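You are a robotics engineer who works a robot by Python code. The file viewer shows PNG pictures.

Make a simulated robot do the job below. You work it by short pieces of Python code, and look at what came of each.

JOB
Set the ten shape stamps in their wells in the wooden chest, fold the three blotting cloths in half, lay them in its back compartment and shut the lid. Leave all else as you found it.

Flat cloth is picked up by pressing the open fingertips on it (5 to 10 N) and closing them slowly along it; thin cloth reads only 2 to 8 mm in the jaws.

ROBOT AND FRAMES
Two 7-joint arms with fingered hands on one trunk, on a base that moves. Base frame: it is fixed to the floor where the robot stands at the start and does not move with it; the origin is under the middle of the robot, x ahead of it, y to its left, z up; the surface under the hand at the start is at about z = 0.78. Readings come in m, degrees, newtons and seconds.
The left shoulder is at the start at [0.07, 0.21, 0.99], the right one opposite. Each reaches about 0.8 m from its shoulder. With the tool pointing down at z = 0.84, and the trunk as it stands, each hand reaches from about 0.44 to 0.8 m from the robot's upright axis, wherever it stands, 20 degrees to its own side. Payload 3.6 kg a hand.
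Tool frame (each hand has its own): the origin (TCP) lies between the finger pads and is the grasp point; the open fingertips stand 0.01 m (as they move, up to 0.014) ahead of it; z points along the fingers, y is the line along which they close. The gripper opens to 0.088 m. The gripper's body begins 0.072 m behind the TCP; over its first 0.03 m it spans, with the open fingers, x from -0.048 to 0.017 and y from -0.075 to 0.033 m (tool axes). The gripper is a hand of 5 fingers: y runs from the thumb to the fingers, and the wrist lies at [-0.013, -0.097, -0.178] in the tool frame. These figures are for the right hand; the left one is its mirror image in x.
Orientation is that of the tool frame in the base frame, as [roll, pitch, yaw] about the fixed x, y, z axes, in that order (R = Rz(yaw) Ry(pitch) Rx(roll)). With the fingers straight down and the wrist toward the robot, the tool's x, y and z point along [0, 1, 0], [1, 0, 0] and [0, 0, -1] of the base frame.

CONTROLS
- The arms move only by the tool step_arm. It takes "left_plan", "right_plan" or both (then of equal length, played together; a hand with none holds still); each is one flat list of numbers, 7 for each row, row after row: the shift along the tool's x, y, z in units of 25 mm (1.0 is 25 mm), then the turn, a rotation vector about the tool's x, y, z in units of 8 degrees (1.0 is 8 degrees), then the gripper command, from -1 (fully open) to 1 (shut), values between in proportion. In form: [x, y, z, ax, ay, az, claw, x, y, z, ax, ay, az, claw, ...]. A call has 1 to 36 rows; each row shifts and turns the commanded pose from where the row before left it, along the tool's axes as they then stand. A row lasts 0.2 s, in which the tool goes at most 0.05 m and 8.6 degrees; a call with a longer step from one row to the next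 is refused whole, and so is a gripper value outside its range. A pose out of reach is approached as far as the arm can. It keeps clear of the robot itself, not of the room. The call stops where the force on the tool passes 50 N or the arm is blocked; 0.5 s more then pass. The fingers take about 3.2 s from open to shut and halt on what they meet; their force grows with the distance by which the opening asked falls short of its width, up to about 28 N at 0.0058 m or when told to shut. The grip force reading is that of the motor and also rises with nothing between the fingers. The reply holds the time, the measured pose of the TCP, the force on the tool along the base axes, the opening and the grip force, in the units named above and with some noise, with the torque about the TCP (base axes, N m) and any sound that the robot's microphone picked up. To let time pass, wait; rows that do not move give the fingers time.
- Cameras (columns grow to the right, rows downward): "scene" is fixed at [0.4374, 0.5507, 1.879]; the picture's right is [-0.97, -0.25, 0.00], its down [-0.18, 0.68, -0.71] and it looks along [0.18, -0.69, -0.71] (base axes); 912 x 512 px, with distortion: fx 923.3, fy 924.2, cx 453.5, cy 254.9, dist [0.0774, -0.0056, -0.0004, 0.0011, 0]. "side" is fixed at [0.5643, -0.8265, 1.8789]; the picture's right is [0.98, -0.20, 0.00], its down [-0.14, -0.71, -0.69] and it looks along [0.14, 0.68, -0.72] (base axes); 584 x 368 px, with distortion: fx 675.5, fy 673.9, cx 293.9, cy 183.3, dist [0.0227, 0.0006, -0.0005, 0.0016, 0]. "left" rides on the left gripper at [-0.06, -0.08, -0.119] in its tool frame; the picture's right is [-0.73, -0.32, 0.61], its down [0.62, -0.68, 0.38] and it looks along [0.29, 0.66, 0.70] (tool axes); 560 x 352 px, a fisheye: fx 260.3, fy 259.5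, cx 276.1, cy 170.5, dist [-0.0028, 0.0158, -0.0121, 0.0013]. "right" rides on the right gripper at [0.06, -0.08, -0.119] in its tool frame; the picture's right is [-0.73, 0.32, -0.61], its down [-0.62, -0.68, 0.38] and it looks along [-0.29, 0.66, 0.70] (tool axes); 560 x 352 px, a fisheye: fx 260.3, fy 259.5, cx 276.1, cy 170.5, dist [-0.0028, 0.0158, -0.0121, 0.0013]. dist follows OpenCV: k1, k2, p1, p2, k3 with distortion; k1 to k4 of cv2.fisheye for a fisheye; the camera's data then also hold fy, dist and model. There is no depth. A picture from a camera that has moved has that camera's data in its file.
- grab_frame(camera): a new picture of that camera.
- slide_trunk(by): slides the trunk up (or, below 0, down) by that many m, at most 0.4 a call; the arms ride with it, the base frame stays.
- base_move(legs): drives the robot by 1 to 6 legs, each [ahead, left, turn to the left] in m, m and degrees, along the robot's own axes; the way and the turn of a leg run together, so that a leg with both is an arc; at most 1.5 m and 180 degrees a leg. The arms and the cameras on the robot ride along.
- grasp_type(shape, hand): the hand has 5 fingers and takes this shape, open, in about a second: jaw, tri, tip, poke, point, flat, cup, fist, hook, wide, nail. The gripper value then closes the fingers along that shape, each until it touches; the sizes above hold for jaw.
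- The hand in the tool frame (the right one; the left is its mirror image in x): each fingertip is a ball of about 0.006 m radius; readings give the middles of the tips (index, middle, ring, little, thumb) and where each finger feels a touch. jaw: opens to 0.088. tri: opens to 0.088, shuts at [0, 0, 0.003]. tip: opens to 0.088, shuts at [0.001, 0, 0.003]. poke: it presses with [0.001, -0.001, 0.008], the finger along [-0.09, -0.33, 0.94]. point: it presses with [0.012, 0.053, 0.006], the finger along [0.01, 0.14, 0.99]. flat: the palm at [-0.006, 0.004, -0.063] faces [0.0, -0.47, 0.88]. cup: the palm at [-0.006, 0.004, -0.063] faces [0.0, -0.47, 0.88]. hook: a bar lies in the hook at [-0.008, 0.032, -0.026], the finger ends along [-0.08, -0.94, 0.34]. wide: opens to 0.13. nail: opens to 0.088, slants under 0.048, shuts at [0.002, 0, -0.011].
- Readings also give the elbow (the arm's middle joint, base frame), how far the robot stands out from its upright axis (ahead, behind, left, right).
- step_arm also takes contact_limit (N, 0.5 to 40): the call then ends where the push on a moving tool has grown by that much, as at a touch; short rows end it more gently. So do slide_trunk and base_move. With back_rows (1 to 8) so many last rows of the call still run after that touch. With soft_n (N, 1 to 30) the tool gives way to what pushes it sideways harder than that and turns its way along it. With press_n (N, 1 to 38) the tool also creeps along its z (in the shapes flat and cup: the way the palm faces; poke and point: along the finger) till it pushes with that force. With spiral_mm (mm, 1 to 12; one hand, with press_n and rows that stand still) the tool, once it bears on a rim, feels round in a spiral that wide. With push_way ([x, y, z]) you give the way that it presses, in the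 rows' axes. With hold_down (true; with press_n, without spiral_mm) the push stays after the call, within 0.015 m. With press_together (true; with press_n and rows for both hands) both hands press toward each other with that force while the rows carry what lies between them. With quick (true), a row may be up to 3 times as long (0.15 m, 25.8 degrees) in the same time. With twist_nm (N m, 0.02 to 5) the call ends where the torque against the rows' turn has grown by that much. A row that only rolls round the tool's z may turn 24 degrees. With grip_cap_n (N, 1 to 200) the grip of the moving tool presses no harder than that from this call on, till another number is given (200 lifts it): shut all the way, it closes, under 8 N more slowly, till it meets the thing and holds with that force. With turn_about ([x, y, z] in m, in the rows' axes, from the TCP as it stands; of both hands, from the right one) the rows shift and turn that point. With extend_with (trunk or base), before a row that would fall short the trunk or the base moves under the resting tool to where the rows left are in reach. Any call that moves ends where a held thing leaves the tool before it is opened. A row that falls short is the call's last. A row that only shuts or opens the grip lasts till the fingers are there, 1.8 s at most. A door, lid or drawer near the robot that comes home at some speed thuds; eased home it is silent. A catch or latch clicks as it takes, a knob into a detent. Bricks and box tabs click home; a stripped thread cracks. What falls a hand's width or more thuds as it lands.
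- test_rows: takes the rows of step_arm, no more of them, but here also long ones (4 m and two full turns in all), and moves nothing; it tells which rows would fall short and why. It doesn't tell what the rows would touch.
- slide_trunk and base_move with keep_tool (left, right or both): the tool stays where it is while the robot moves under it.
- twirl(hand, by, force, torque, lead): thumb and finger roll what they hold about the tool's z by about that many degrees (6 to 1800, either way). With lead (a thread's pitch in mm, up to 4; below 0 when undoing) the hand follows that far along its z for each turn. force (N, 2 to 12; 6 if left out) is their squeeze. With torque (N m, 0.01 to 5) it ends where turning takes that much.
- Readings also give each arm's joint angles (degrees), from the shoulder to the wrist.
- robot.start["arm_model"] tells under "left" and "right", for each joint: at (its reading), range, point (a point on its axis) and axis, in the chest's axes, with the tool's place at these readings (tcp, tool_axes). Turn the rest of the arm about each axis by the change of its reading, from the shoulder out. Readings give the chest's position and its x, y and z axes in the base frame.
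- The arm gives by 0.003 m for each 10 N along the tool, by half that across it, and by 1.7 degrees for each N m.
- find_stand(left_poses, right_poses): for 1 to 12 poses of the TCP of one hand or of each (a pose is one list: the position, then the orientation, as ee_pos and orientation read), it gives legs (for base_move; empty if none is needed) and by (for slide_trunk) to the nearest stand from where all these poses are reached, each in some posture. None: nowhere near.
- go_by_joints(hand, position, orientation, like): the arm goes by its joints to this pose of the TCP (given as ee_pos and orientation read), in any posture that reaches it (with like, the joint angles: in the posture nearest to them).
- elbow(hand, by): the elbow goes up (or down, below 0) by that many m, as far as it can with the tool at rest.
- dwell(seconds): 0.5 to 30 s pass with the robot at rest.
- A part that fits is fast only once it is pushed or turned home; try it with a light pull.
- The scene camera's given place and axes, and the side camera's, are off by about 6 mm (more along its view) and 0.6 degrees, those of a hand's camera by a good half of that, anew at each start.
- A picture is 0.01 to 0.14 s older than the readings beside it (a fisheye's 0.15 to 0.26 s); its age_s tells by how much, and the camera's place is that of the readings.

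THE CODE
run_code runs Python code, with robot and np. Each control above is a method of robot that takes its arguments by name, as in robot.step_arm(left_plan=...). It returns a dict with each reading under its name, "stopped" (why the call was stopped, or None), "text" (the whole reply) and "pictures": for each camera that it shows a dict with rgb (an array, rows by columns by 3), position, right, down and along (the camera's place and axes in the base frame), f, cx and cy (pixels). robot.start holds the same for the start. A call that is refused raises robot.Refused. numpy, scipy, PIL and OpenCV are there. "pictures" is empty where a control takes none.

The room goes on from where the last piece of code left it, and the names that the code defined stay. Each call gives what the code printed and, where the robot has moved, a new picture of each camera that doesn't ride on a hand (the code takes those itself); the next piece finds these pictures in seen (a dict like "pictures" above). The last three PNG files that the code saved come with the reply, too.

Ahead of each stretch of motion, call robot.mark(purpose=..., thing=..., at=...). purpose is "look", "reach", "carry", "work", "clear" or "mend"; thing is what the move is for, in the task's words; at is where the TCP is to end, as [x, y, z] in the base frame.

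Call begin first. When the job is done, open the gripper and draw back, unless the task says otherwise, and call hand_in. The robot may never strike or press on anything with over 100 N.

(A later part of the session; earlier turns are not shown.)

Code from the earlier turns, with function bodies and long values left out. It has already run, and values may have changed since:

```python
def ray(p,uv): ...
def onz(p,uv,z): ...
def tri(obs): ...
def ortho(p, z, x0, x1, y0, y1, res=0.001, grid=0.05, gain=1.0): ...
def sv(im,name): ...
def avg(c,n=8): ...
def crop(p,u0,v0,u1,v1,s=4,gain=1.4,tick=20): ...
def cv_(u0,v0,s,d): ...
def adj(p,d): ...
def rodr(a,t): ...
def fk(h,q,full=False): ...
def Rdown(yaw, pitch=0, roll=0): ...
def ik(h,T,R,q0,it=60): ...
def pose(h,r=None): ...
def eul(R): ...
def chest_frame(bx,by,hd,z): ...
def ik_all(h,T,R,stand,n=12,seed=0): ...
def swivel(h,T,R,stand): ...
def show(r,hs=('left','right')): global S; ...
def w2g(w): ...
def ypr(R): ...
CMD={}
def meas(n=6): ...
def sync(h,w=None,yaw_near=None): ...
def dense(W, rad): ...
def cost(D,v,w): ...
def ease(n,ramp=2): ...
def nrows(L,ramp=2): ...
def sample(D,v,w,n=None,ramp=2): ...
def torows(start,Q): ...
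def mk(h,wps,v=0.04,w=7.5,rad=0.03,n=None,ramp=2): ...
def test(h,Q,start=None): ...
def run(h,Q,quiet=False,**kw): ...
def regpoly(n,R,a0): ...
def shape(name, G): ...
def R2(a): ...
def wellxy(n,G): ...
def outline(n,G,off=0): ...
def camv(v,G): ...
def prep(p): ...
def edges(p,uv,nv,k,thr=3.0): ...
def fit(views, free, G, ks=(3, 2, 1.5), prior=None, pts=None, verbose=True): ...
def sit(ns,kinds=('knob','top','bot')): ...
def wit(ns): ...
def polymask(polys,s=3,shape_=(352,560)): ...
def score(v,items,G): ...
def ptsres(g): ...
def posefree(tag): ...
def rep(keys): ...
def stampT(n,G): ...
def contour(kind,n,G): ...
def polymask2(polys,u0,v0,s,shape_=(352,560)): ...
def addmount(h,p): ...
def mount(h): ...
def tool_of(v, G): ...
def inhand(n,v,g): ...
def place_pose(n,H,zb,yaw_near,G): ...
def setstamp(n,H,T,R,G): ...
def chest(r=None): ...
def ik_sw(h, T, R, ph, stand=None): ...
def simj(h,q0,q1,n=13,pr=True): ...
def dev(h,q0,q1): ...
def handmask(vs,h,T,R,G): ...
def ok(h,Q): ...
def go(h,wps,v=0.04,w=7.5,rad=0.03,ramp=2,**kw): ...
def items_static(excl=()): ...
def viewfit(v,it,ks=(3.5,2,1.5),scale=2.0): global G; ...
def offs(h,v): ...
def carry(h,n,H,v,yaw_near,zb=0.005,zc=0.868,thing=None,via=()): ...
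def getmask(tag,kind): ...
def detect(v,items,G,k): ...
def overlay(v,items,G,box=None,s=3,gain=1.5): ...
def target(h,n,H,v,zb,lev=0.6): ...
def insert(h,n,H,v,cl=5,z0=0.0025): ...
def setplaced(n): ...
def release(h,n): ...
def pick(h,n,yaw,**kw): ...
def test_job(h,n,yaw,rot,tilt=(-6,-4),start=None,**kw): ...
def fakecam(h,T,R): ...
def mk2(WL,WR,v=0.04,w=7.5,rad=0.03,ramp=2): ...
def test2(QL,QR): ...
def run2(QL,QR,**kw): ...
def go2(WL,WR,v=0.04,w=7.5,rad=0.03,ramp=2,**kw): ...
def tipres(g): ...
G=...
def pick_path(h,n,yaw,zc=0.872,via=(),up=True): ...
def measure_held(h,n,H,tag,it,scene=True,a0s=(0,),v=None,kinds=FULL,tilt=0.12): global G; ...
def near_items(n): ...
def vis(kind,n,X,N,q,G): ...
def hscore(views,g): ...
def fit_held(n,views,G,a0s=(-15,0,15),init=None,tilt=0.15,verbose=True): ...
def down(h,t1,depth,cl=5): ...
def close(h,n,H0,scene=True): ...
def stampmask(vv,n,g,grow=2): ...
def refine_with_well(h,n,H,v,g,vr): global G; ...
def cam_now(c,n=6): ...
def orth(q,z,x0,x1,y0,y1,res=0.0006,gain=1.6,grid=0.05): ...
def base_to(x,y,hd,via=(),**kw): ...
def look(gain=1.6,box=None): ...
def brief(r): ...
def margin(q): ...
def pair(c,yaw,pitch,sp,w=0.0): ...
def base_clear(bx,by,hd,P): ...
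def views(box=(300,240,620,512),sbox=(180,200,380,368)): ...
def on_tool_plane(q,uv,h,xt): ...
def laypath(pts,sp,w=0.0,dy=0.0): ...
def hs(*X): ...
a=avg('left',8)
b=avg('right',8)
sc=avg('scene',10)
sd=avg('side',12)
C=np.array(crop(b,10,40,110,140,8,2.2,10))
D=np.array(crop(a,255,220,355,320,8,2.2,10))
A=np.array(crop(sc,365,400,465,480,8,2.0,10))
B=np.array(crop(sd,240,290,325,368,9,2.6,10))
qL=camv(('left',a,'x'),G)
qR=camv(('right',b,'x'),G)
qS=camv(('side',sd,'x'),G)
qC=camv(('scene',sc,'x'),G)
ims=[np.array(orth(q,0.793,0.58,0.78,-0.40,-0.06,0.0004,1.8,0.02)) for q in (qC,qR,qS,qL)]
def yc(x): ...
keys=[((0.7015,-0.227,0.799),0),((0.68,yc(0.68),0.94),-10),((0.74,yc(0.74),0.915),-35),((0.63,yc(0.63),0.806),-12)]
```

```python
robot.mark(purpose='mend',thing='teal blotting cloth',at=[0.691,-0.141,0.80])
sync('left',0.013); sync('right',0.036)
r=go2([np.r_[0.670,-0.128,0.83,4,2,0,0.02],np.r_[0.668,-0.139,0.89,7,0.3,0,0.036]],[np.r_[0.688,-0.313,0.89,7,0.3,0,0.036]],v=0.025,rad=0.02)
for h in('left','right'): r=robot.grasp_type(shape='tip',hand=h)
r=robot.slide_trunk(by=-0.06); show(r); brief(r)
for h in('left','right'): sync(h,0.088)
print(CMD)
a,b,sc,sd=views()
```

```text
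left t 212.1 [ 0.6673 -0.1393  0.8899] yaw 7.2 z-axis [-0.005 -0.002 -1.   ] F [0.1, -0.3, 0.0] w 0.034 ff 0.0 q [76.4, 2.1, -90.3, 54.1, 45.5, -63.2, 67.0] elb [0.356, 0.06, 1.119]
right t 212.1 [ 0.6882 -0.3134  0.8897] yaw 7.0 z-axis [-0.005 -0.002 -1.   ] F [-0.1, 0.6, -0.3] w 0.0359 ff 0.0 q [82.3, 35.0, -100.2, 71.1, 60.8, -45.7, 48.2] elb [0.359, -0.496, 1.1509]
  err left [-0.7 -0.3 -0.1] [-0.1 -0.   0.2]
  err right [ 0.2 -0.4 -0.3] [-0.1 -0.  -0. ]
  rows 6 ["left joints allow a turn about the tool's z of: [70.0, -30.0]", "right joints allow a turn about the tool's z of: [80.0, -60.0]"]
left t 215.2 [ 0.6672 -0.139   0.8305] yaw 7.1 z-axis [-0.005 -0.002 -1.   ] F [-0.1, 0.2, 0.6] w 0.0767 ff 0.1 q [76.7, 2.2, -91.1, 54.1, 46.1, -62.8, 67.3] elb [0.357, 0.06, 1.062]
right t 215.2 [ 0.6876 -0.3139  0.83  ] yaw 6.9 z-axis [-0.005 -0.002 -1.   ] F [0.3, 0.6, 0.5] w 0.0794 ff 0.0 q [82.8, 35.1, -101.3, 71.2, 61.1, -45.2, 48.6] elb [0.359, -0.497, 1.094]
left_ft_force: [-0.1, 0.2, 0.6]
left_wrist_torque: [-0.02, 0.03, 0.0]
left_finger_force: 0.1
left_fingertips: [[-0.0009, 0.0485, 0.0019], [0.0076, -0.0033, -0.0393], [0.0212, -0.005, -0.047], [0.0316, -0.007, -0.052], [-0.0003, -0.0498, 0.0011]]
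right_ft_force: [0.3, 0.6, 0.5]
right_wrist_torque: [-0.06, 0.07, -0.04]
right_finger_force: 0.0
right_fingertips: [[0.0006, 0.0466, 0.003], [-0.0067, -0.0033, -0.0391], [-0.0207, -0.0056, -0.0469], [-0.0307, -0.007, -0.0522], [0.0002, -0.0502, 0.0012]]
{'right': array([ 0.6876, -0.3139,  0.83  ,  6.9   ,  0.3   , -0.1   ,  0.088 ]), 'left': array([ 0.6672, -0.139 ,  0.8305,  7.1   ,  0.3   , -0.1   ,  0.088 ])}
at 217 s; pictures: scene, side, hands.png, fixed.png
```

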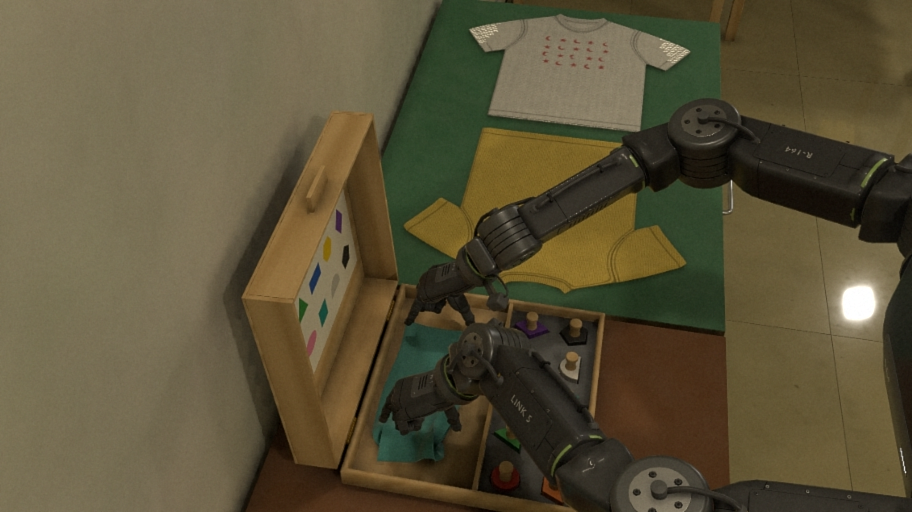

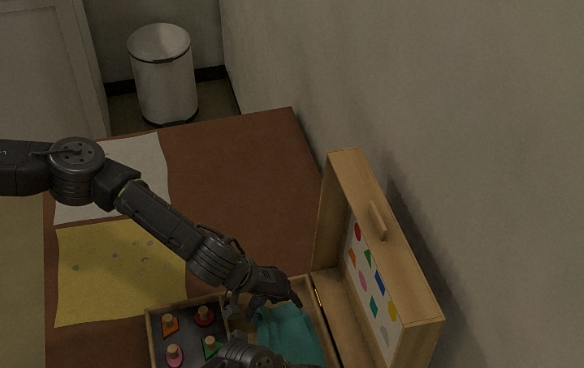

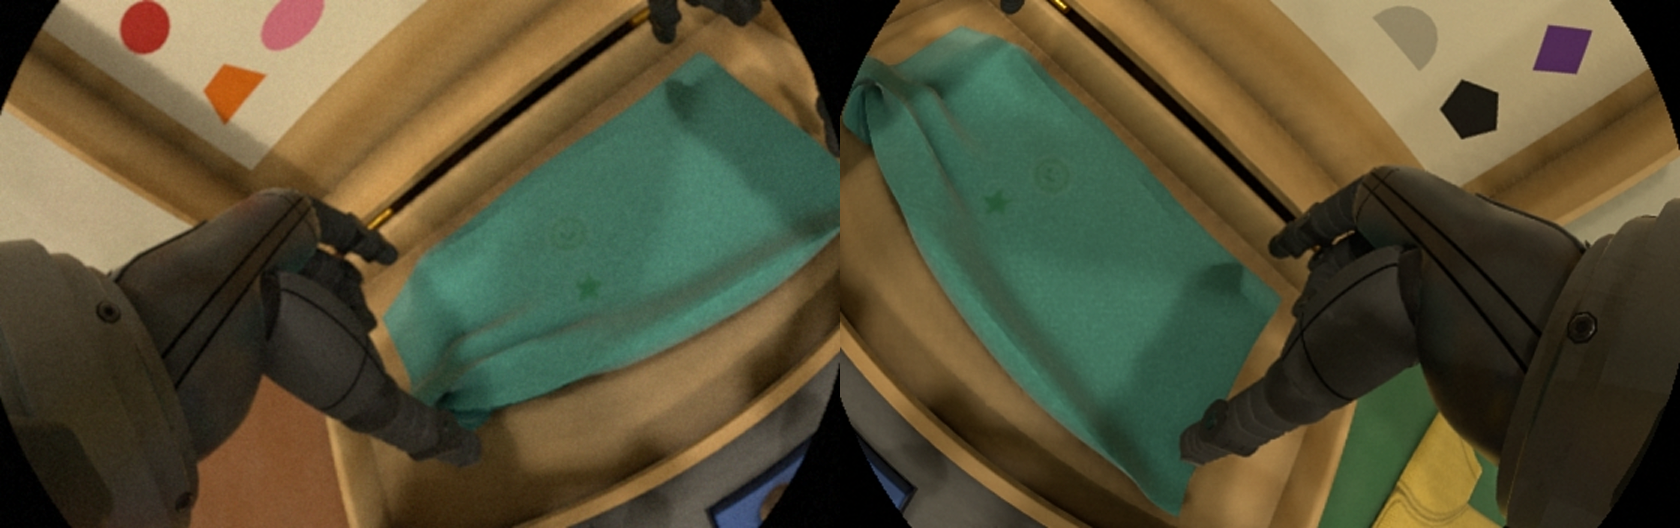

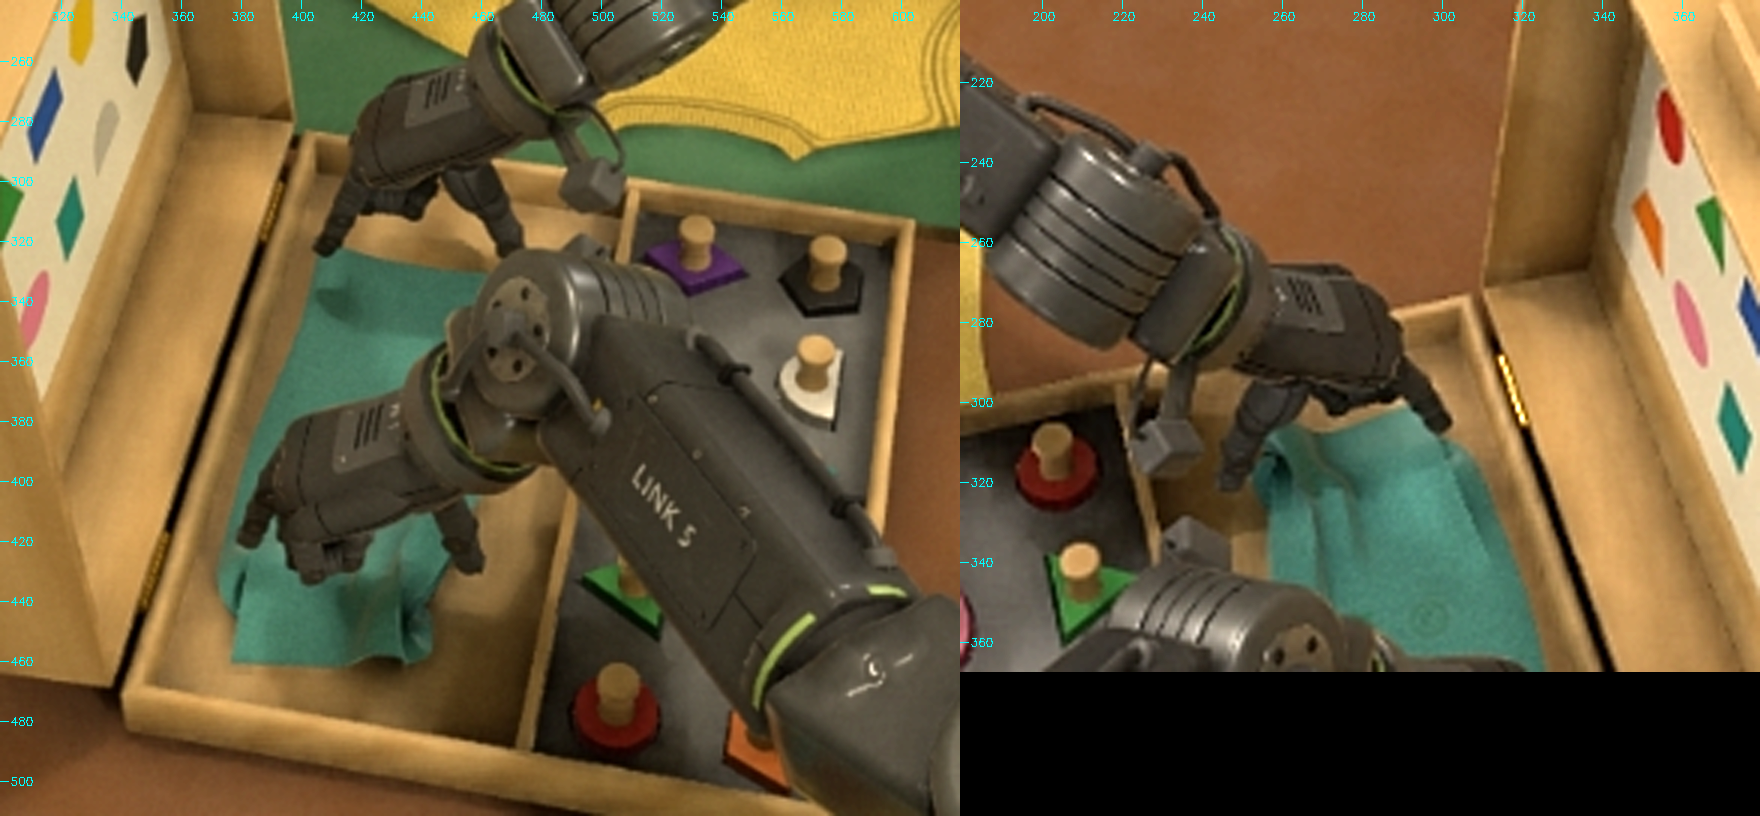

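```python
WL=[np.r_[0.691,-0.141,0.822,7,0.3,0,0.03],np.r_[0.691,-0.141,0.814,7,0.3,0,0.03]]
WR=[np.r_[0.712,-0.313,0.820,7,0.3,0,0.03],np.r_[0.712,-0.313,0.812,7,0.3,0,0.03]]
r=go2(WL,WR,v=0.006,rad=0.004,grip_cap_n=8); brief(r)
a,b=look()
```

```text
left t 221.9 [ 0.6909 -0.1416  0.814 ] yaw 7.2 z-axis [-0.005 -0.002 -1.   ] F [-0.3, -0.1, 0.8] w 0.0284 ff 0.1 q [75.0, -5.4, -89.8, 37.1, 47.9, -56.2, 59.4] elb [0.353, 0.02, 1.055]
right t 221.9 [ 0.712  -0.313   0.8119] yaw 6.9 z-axis [-0.005 -0.002 -1.   ] F [0.5, 0.6, 0.1] w 0.0302 ff 0.1 q [79.9, 29.5, -99.9, 59.4, 65.2, -41.9, 41.4] elb [0.368, -0.469, 1.079]
  err left [-0.1 -0.6  0. ] [-0.1 -0.   0.2]
  err right [ 0.   0.  -0.1] [-0.1 -0.  -0.1]
  rows 11 ["left joints allow a turn about the tool's z of: [40.0, -10.0]", "right joints allow a turn about the tool's z of: [60.0, -40.0]"]
left_ft_force: [-0.3, -0.1, 0.8]
left_wrist_torque: [0.02, 0.0, 0.03]
left_finger_force: 0.1
left_fingertips: [[-0.0001, 0.0217, 0.004], [0.0063, -0.0029, -0.0393], [0.0203, -0.0059, -0.0474], [0.0313, -0.0071, -0.0505], [-0.0002, -0.0225, 0.003]]
right_ft_force: [0.5, 0.6, 0.1]
right_wrist_torque: [-0.07, 0.05, -0.03]
right_finger_force: 0.1
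right_fingertips: [[-0.0001, 0.0199, 0.0036], [-0.0067, -0.0033, -0.0391], [-0.0204, -0.0047, -0.0462], [-0.0315, -0.0067, -0.051], [0.0001, -0.0207, 0.0024]]
at 222 s; pictures: scene, side, hands.png
```

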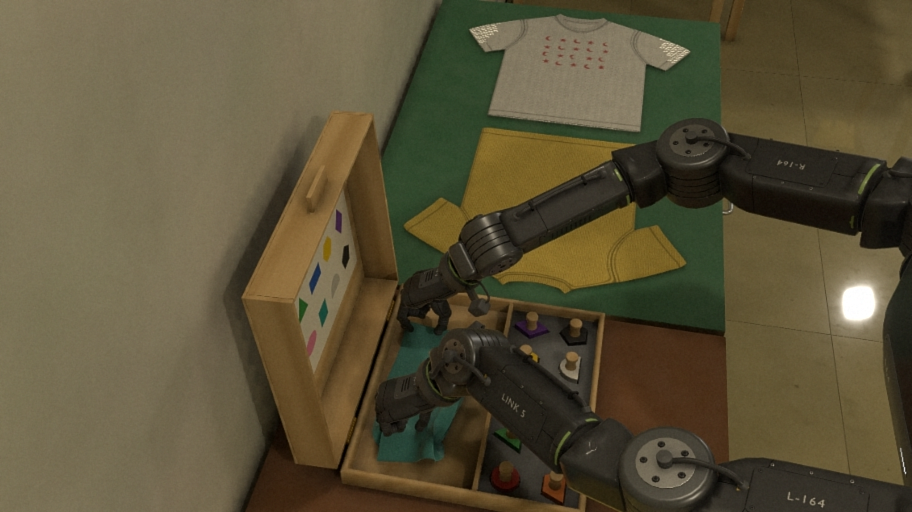

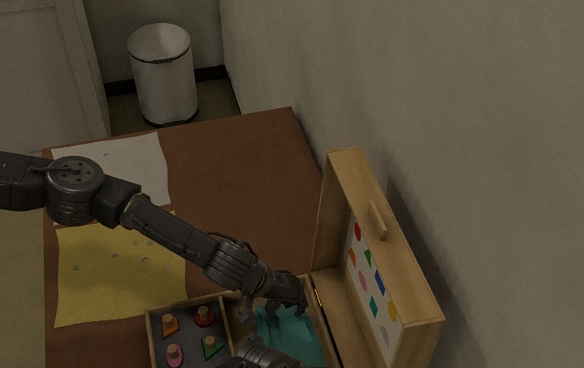

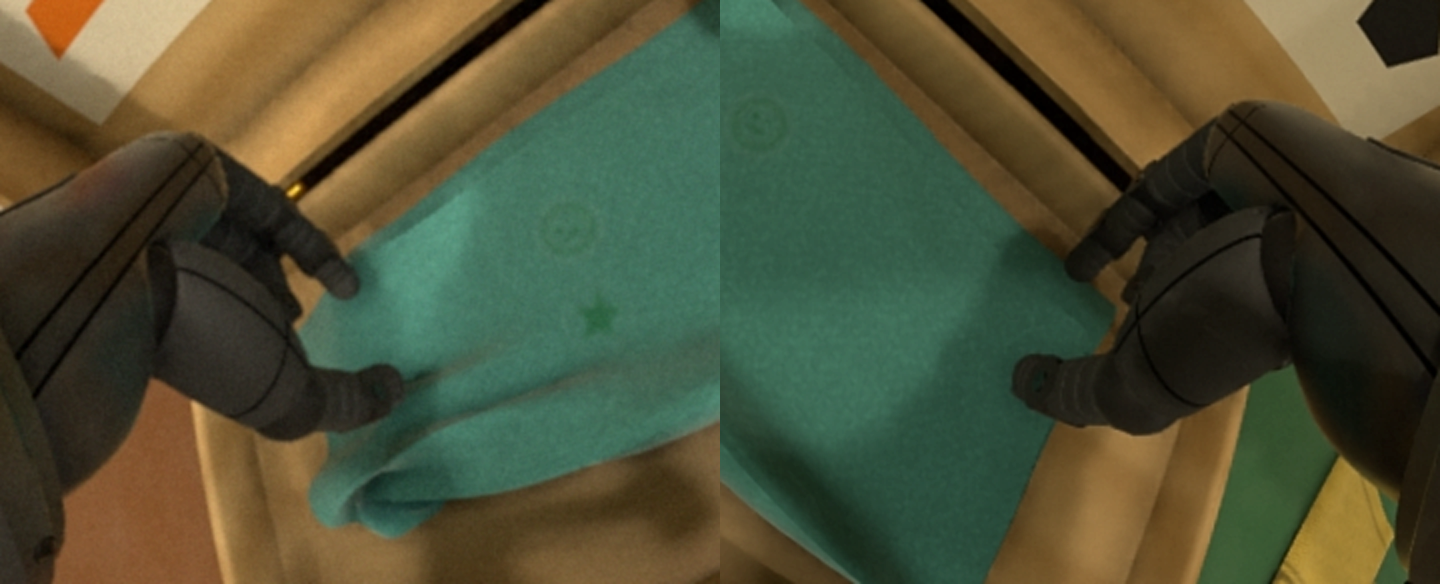

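```python
import re
def rows2(L,R,tries=5,**kw):
    # plays rows; goes on with the rest if the cloth's grazing touch ends the call early
    for k in range(tries):
        r=robot.step_arm(left_plan=[float(x) for x in np.ravel(L)],right_plan=[float(x) for x in np.ravel(R)],**kw)
        st=r['stopped']
        if not st or 'held thing left' not in st: break
        n=int(re.search(r'row (\d+)',st).group(1)); print('   early end:',st[:45])
        L=L[n:]; R=R[n:]
        if not len(L): break
    show(r); return r
g=w2g(0.03)
dn=[[0,0,0.2,0,0,0,g]]*2+[[0,0,0,0,0,0,g]]*7
r=rows2(dn,dn,press_n=6); brief(r)
a,b=look()
```

```text
left t 224.1 [ 0.6909 -0.1417  0.7982] yaw 7.1 z-axis [-0.003 -0.002 -1.   ] F [-0.4, 0.1, 5.5] w 0.0284 ff 0.0 q [73.2, -7.6, -89.6, 32.1, 47.5, -53.3, 57.8] elb [0.348, 0.008, 1.047]
right t 224.1 [ 0.712  -0.3127  0.798 ] yaw 7.0 z-axis [-0.007 -0.003 -1.   ] F [1.1, -0.6, 6.7] w 0.0289 ff 0.1 q [78.1, 28.2, -99.6, 56.6, 65.2, -40.4, 40.4] elb [0.369, -0.463, 1.07]
left_ft_force: [-0.4, 0.1, 5.5]
left_mean force: [-0.01, 0.02, 2.7]
left_wrist_torque: [0.02, -0.02, 0.02]
left_finger_force: 0.0
left_fingertips: [[0.0001, 0.02, 0.0046], [0.0063, -0.0029, -0.0393], [0.0203, -0.0059, -0.0474], [0.0313, -0.0071, -0.0505], [-0.0002, -0.0225, 0.003]]
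right_ft_force: [1.1, -0.6, 6.7]
right_mean force: [0.86, -0.18, 5.14]
right_wrist_torque: [-0.05, 0.25, 0.02]
right_finger_force: 0.1
right_fingertips: [[-0.0001, 0.0199, 0.0036], [-0.0067, -0.0033, -0.0391], [-0.0205, -0.0061, -0.0462], [-0.0315, -0.0067, -0.051], [-0.0009, -0.0202, 0.0032]]
at 224 s; pictures: scene, side, hands.png
```

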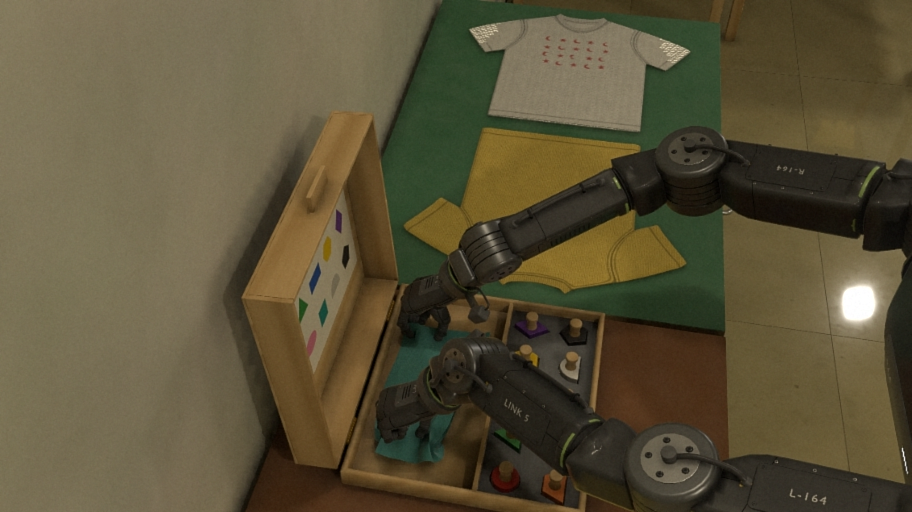

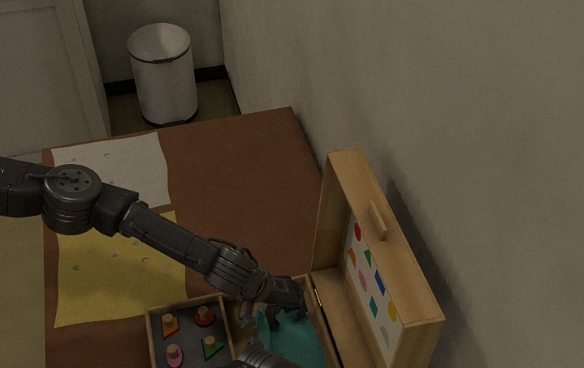

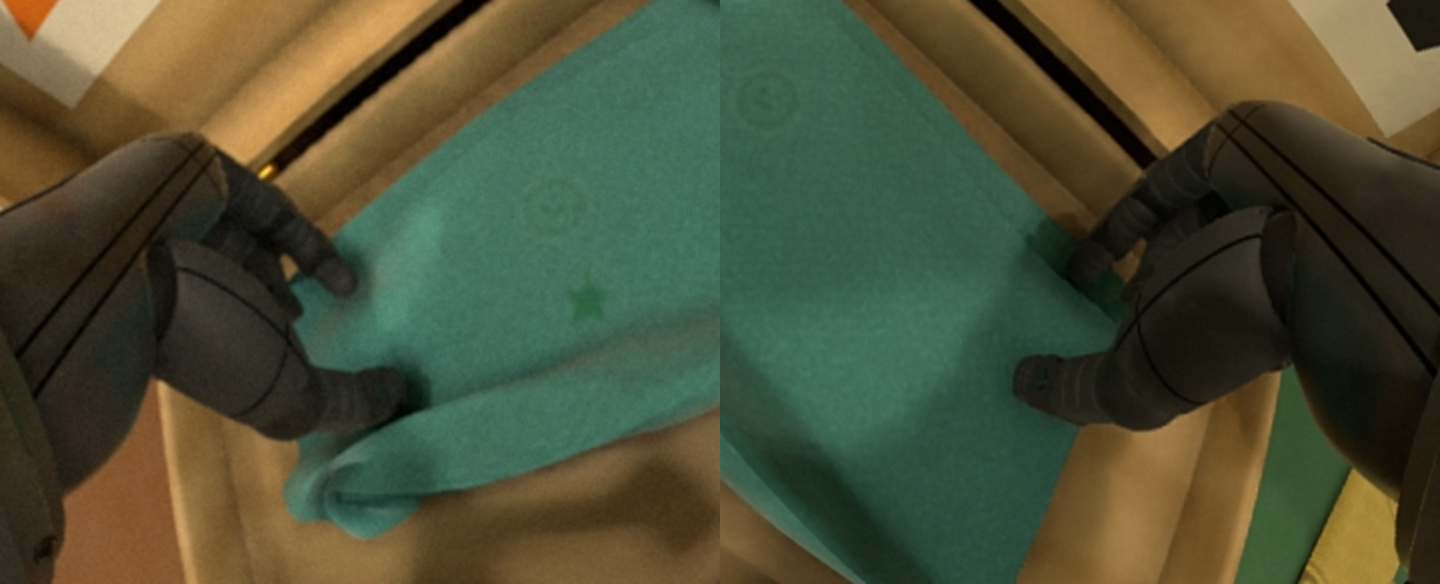

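```python
g=w2g(0.03)
L=[[0,0,0,0,0,0,g]]*3+[[0,0,0,0,0,0,1]]*2
R=[[0,0,0,0.7/8,0,0,g]]*2+[[0,0,0,0,0,0,g]]+[[0,0,0,0,0,0,1]]*2
r=rows2(L,R,press_n=6.5,grip_cap_n=9); brief(r)
a,b=look()
```

```text
left t 227.6 [ 0.6907 -0.1417  0.7984] yaw 7.1 z-axis [-0.003 -0.002 -1.   ] F [-0.2, 0.9, 6.4] w 0.0 ff 9.2 q [73.2, -7.7, -89.5, 31.8, 47.5, -53.3, 57.7] elb [0.348, 0.007, 1.047]
right t 227.6 [ 0.7112 -0.3128  0.7987] yaw 6.9 z-axis [-0.026 -0.003 -1.   ] F [-0.5, -0.3, 6.0] w 0.0 ff 8.5 q [78.2, 27.6, -99.1, 55.4, 67.1, -41.5, 38.3] elb [0.37, -0.46, 1.07]
left_ft_force: [-0.2, 0.9, 6.4]
left_mean force: [0.08, 0.28, 6.65]
left_wrist_torque: [-0.01, 0.07, 0.01]
left_finger_force: 9.2
left_fingertips: [[-0.0046, 0.0045, 0.0045], [0.0071, -0.002, -0.0499], [0.0208, -0.0052, -0.0548], [0.0309, -0.0049, -0.0589], [-0.001, -0.0104, 0.003]]
right_ft_force: [-0.5, -0.3, 6.0]
right_mean force: [0.22, 0.48, 6.75]
right_wrist_torque: [-0.07, 0.1, -0.03]
right_finger_force: 8.5
right_fingertips: [[0.0025, 0.0054, 0.004], [-0.0072, -0.0028, -0.0467], [-0.0209, -0.0065, -0.0511], [-0.0305, -0.0069, -0.0571], [0.0003, -0.0073, 0.0042]]
at 228 s; pictures: scene, side, hands.png
```

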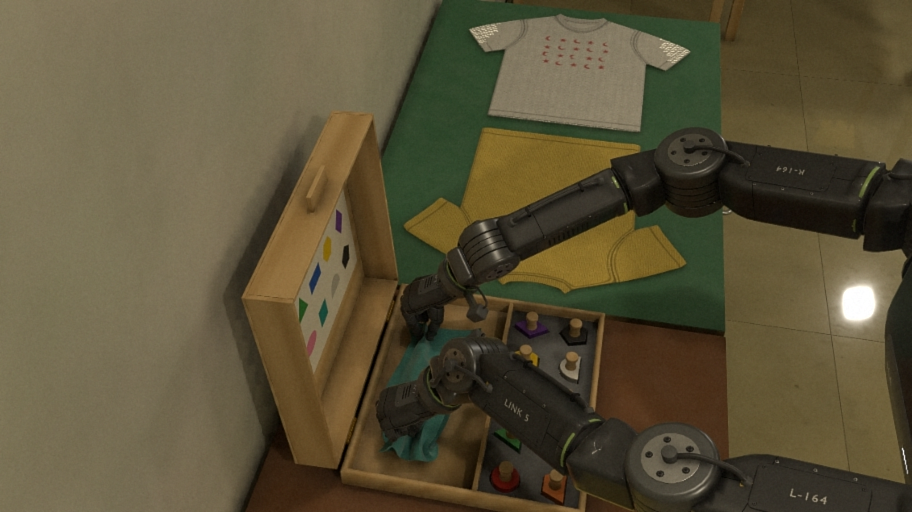

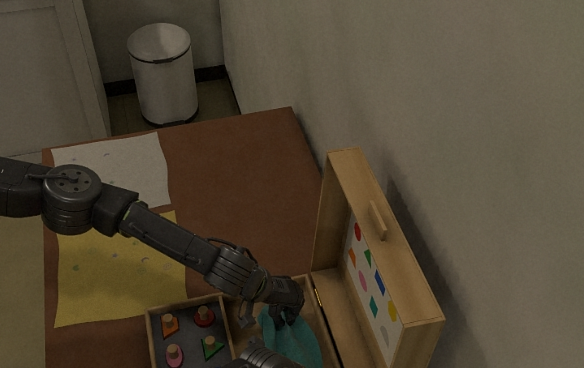

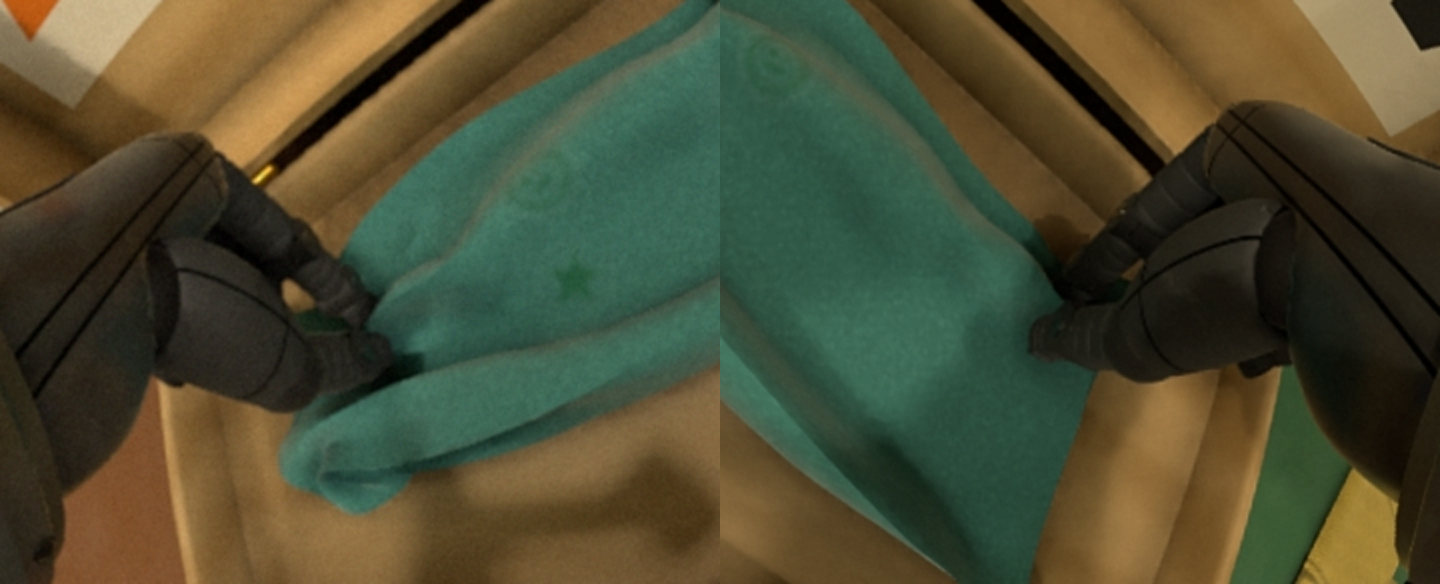

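```python
for h in('left','right'): sync(h,0.0)
sp=np.linalg.norm(CMD['left'][:2]-CMD['right'][:2]); print(sp)
l,r_=pair((0.685,-0.227,0.955),4.5,-10,sp)
up=np.array([0,0,0.03,0,0,0,0])
r=go2([CMD['left']+up,l],[CMD['right']+up,r_],v=0.016); brief(r)
a,b,sc,sd=views()
```

```text
0.17232370701676544
left t 230.5 [ 0.6785 -0.1411  0.9526] yaw 4.3 z-axis [ 0.168  0.016 -0.986] F [0.2, 0.0, 0.5] w 0.0 ff 9.0 q [86.1, 7.4, -87.2, 67.7, 42.7, -69.6, 68.6] elb [0.363, 0.089, 1.113]
right t 230.5 [ 0.6931 -0.3133  0.9513] yaw 4.8 z-axis [ 0.168  0.012 -0.986] F [0.4, 0.1, 0.0] w 0.0 ff 9.1 q [91.5, 41.6, -95.9, 84.7, 53.9, -53.4, 56.3] elb [0.345, -0.527, 1.136]
  err left [ 0.3  0.  -2.4] [ 0.2  0.3 -0.2]
  err right [ 1.3 -0.4 -3.7] [-0.1  0.3  0.3]
  rows 12 ["left joints allow a turn about the tool's z of: [80.0, -50.0]", "right joints allow a turn about the tool's z of: [90.0, -90.0]"]
left_ft_force: [0.2, 0.0, 0.5]
left_wrist_torque: [0.01, 0.08, 0.0]
left_finger_force: 9.0
left_fingertips: [[-0.0046, 0.0045, 0.0045], [0.0071, -0.002, -0.0499], [0.0207, -0.0043, -0.0547], [0.0315, -0.0043, -0.0587], [-0.0003, -0.0087, 0.0025]]
right_ft_force: [0.4, 0.1, 0.0]
right_wrist_torque: [0.04, 0.03, -0.02]
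right_finger_force: 9.1
right_fingertips: [[0.0025, 0.0054, 0.004], [-0.0069, -0.002, -0.0495], [-0.0211, -0.0042, -0.0554], [-0.0313, -0.0047, -0.0589], [0.0003, -0.0073, 0.0042]]
at 231 s; pictures: scene, side, hands.png, fixed.png
```

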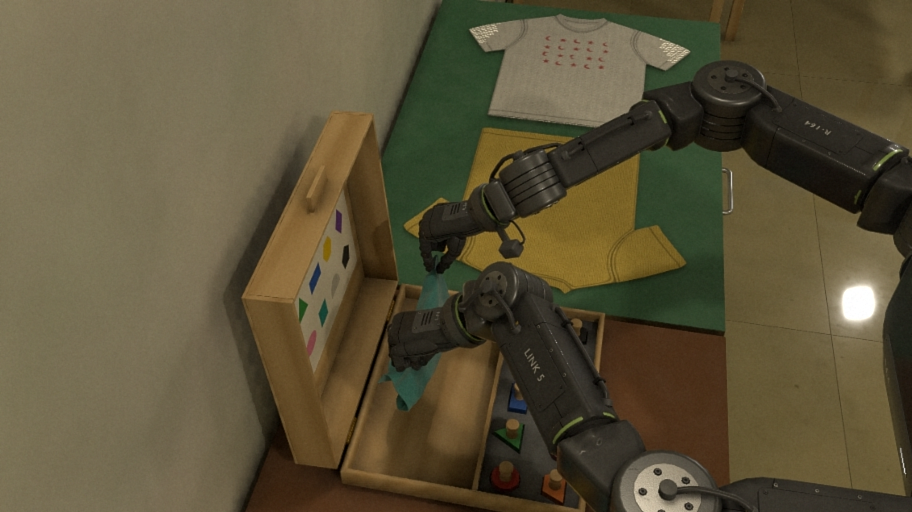

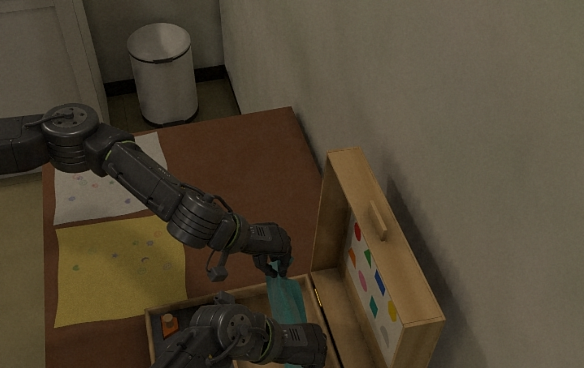

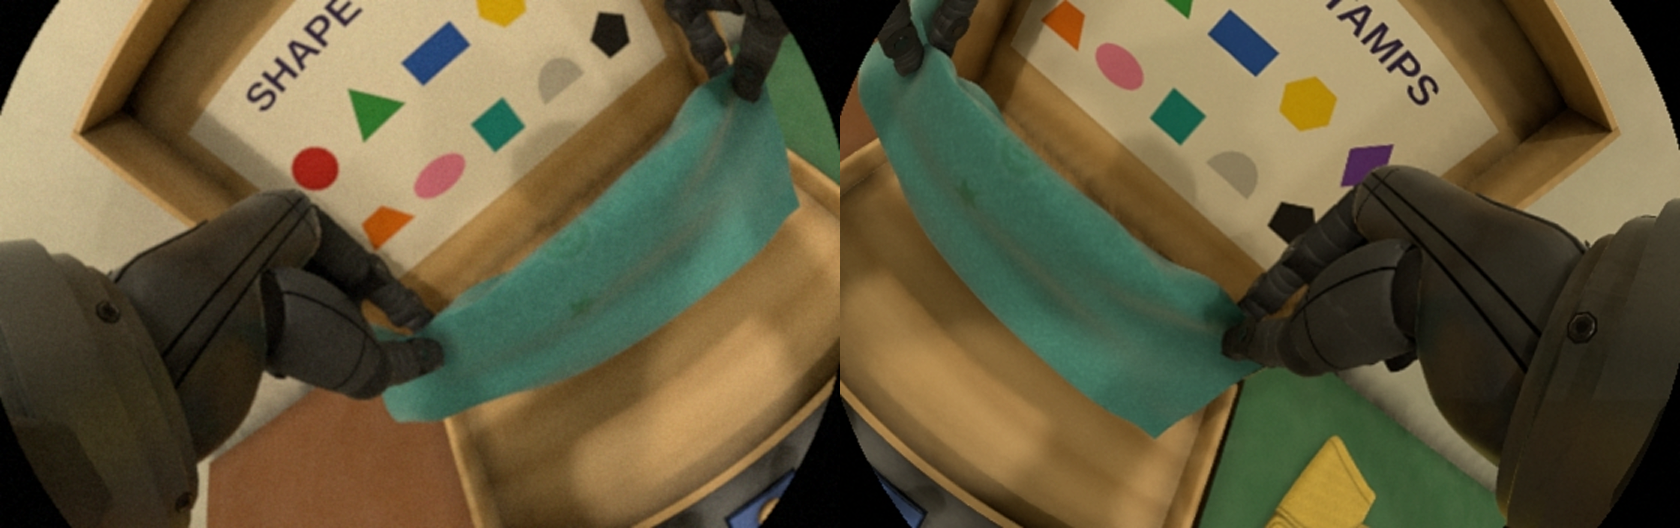

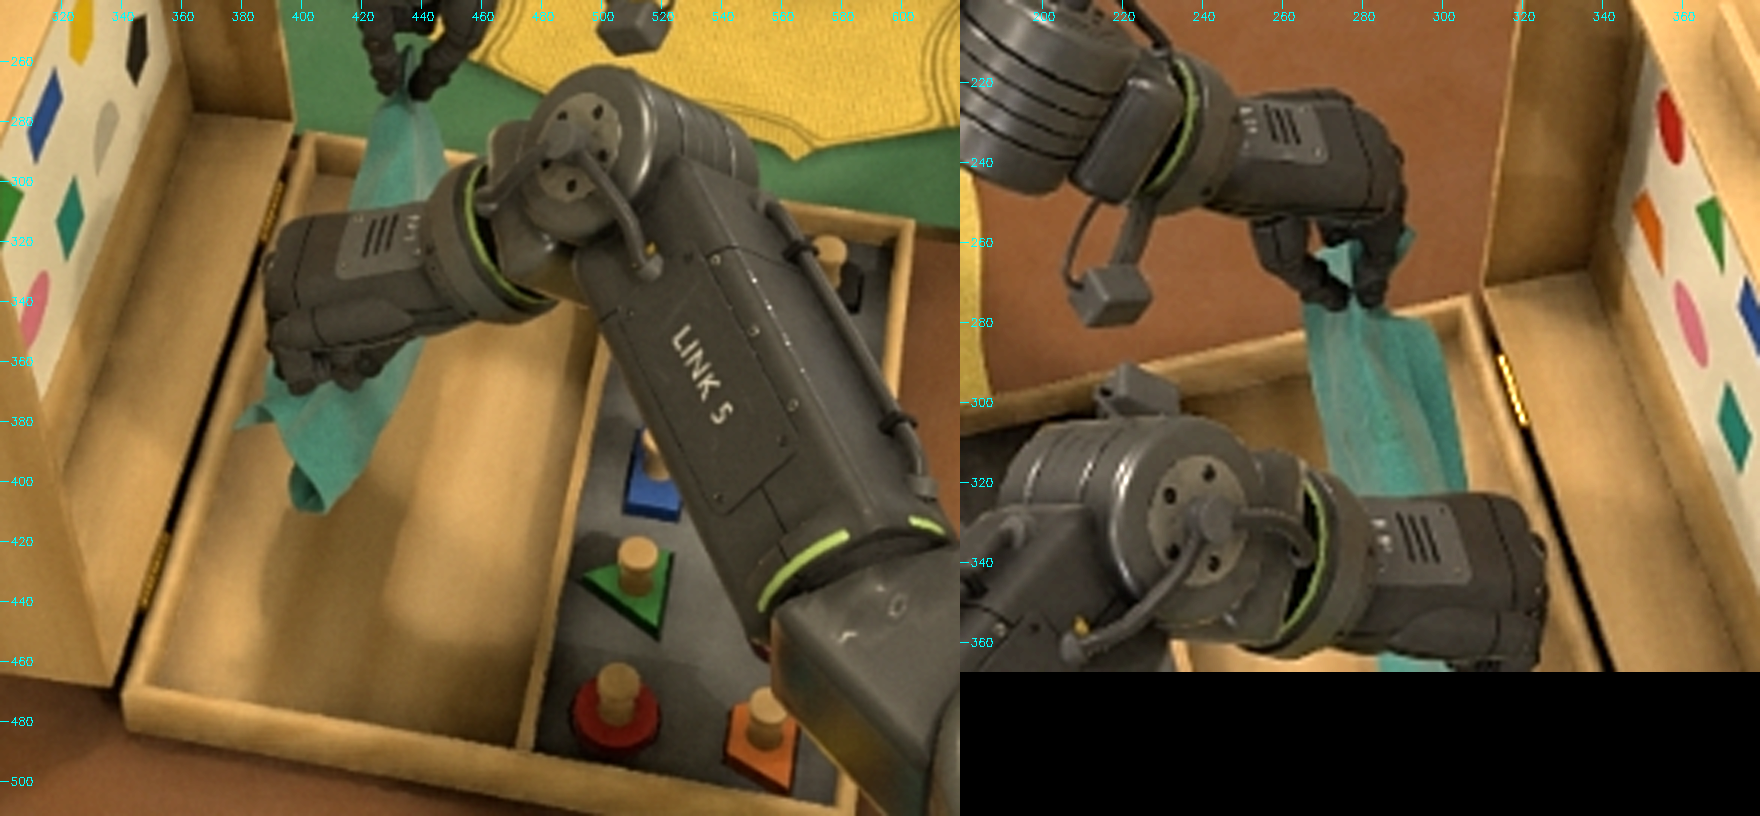

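```python
a=avg('left',6); b=avg('right',6); sc=avg('scene',12); sd=avg('side',12)
A=np.array(crop(sc,365,335,445,425,9,2.0,10)); B=np.array(crop(sd,250,245,320,335,9,2.6,10))
sv(hs(A,B),'z1.png')
C=np.array(crop(b,0,0,140,140,5.5,2.2,10)); D=np.array(crop(a,225,170,365,310,5.5,2.2,10))
sv(hs(C,D),'z2.png')
qL=camv(('left',a,'x'),G); qR=camv(('right',b,'x'),G); qS=camv(('side',sd,'x'),G); qC=camv(('scene',sc,'x'),G)
print('foldR',tri([(qL,(798/1.5,207/1.5)),(qR,((1154-840)/1.5,438/1.5))]))
print('foldL',tri([(qL,(398/1.5,419/1.5)),(qC,(405,410))]))
print('corner',tri([(qS,(293,257)),(qC,(378,383))]))
```

```text
foldR (array([ 0.6697, -0.333 ,  0.8613]), [0.0009, 0.0009])
foldL (array([ 0.6685, -0.0953,  0.9173]), [0.0009, 0.0009])
corner (array([ 0.7075, -0.1074,  0.9449]), [0.0006, 0.0006])
at 231 s; pictures: z1.png, z2.png
```

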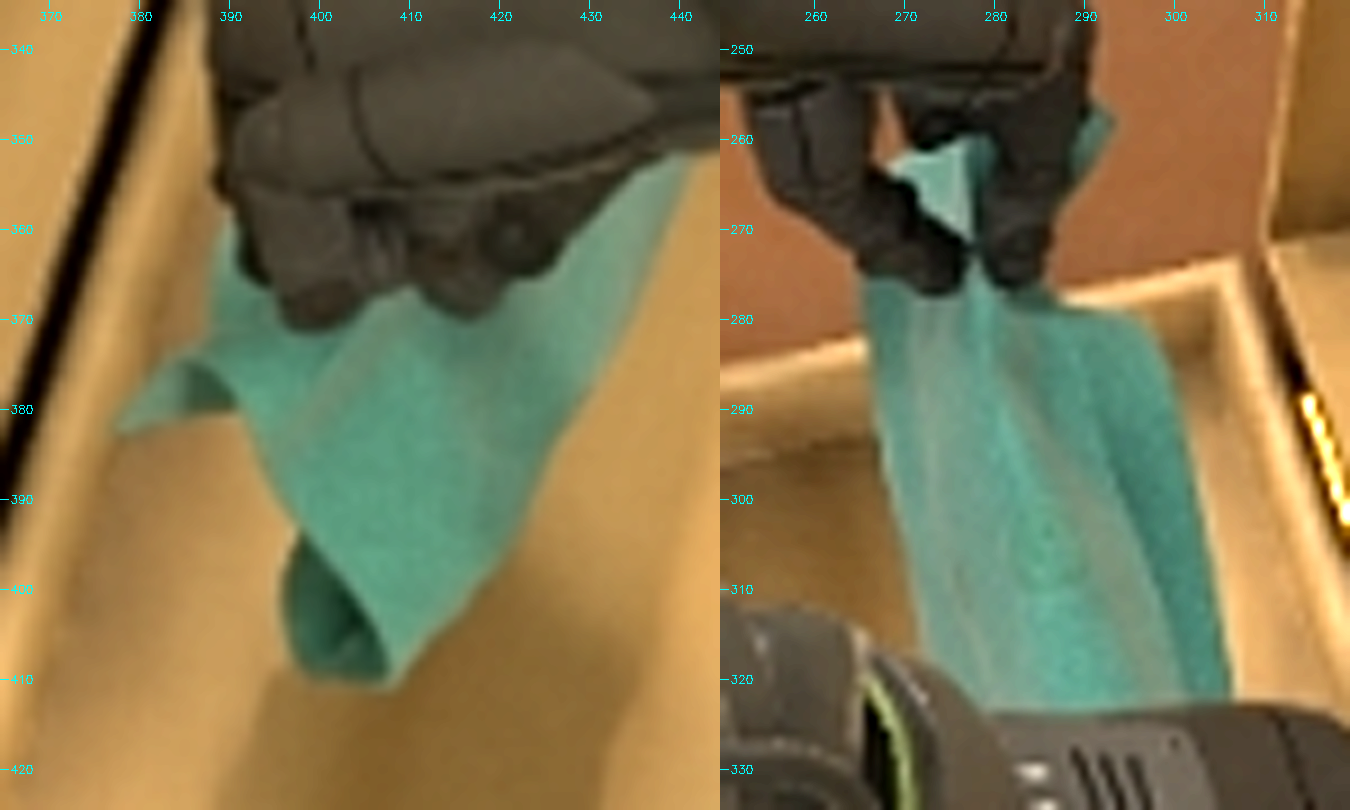

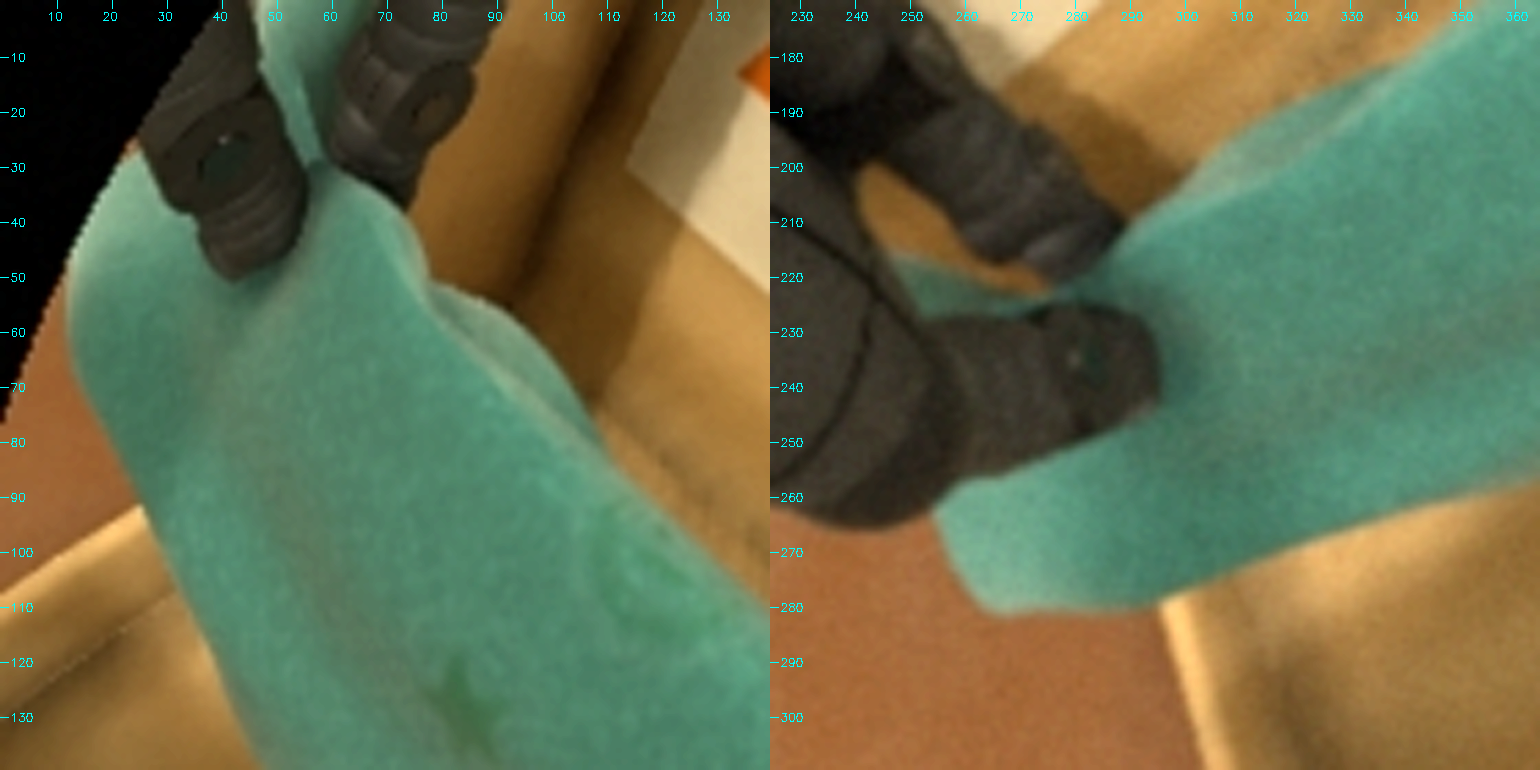

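```python
for h in('left','right'): sync(h,0.0)
WL,WR=laypath([(0.735,0.915,-22),(0.738,0.885,-25),(0.69,0.848,-22),(0.655,0.82,-16),(0.638,0.807,-12)],sp,dy=0.0)
r=go2(WL,WR,v=0.016,rad=0.015); brief(r)
WL,WR=laypath([(0.640,0.812,-10)],sp,0.03)
QL,QR=mk2(WL,WR,v=0.01,ramp=1)
robot.mark(purpose='clear',thing='teal blotting cloth',at=[0.635,-0.146,0.88])
r=run2(QL,QR)
WL,WR=laypath([(0.638,0.885,-5)],sp,0.03)
r=go2(WL,WR,v=0.016); brief(r)
a,b,sc,sd=views()
```

```text
left t 234.4 [ 0.6323 -0.1461  0.807 ] yaw 4.1 z-axis [ 0.211  0.013 -0.977] F [0.4, 0.0, 1.5] w 0.0 ff 8.8 q [72.3, 9.4, -96.2, 74.5, 24.3, -64.7, 86.0] elb [0.347, 0.099, 1.036]
right t 234.4 [ 0.6437 -0.3172  0.8076] yaw 3.6 z-axis [ 0.205  0.018 -0.978] F [1.0, 0.4, 0.5] w 0.0 ff 9.3 q [74.6, 44.8, -98.9, 91.8, 26.3, -47.6, 78.5] elb [0.325, -0.542, 1.064]
  err left [ 0.1 -0.3  0. ] [-0.1 -0.2  0.3]
  err right [-0.1  0.6  0.6] [ 0.3  0.1 -0.1]
  rows 16 ["left joints allow a turn about the tool's z of: [50.0, -60.0]", "right joints allow a turn about the tool's z of: [110.0, -30.0]"]
left_ft_force: [0.4, 0.0, 1.5]
left_wrist_torque: [0.0, 0.08, 0.02]
left_finger_force: 8.8
left_fingertips: [[-0.0046, 0.0045, 0.0045], [0.0071, -0.002, -0.0499], [0.0207, -0.0043, -0.0547], [0.0315, -0.0043, -0.0587], [0.0003, -0.0092, 0.0017]]
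right_ft_force: [1.0, 0.4, 0.5]
right_wrist_torque: [-0.01, 0.13, -0.04]
right_finger_force: 9.3
right_fingertips: [[0.0025, 0.0054, 0.004], [-0.0069, -0.002, -0.0495], [-0.0211, -0.0042, -0.0554], [-0.0313, -0.0047, -0.0589], [0.0003, -0.0073, 0.0042]]
left t 236.1 [ 0.6348 -0.1455  0.8114] yaw 4.1 z-axis [ 0.181  0.006 -0.984] F [0.0, 0.2, 0.3] w 0.03 ff 0.1 q [72.9, 9.3, -95.2, 73.4, 27.2, -64.4, 83.7] elb [0.348, 0.098, 1.039]
right t 236.1 [ 0.6461 -0.317   0.812 ] yaw 3.7 z-axis [ 0.178  0.015 -0.984] F [0.4, 0.7, -0.5] w 0.0297 ff 0.1 q [76.0, 44.2, -99.1, 90.8, 30.4, -47.8, 75.7] elb [0.329, -0.539, 1.07]
  err left [ 0.6  0.2 -0.6] [-0.4 -0.4  0.2]
  err right [0.3 0.6 0. ] [ 0.2 -0.3 -0.2]
  rows 6 ["left joints allow a turn about the tool's z of: [50.0, -60.0]", "right joints allow a turn about the tool's z of: [110.0, -30.0]"]
left t 238.0 [ 0.6324 -0.1462  0.8845] yaw 4.0 z-axis [ 0.092  0.005 -0.996] F [0.0, -0.2, 0.0] w 0.03 ff 0.1 q [80.2, 10.4, -90.1, 76.7, 40.1, -71.4, 75.4] elb [0.357, 0.105, 1.08]
right t 238.0 [ 0.6438 -0.3176  0.8853] yaw 3.6 z-axis [ 0.089  0.006 -0.996] F [0.8, 0.0, -0.8] w 0.03 ff 0.0 q [85.0, 45.8, -96.6, 93.8, 47.9, -55.6, 63.8] elb [0.331, -0.546, 1.108]
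  err left [ 0.2 -0.4 -0.5] [-0.1 -0.3  0.2]
  err right [0.  0.2 0.3] [ 0.  -0.1 -0.2]
  rows 7 ["left joints allow a turn about the tool's z of: [100.0, -60.0]", "right joints allow a turn about the tool's z of: [90.0, -100.0]"]
left_ft_force: [0.0, -0.2, 0.0]
left_wrist_torque: [0.04, 0.02, 0.02]
left_finger_force: 0.1
left_fingertips: [[-0.0002, 0.0204, 0.0025], [0.0075, -0.0031, -0.0399], [0.0207, -0.0062, -0.0469], [0.0292, -0.0071, -0.052], [0.0005, -0.0217, 0.0018]]
right_ft_force: [0.8, 0.0, -0.8]
right_wrist_torque: [0.03, 0.01, -0.02]
right_finger_force: 0.0
right_fingertips: [[0.0003, 0.021, 0.0026], [-0.0077, -0.0033, -0.0389], [-0.0206, -0.0064, -0.0468], [-0.0303, -0.0071, -0.0519], [0.0003, -0.0221, 0.0032]]
at 238 s; pictures: scene, side, hands.png, fixed.png
```

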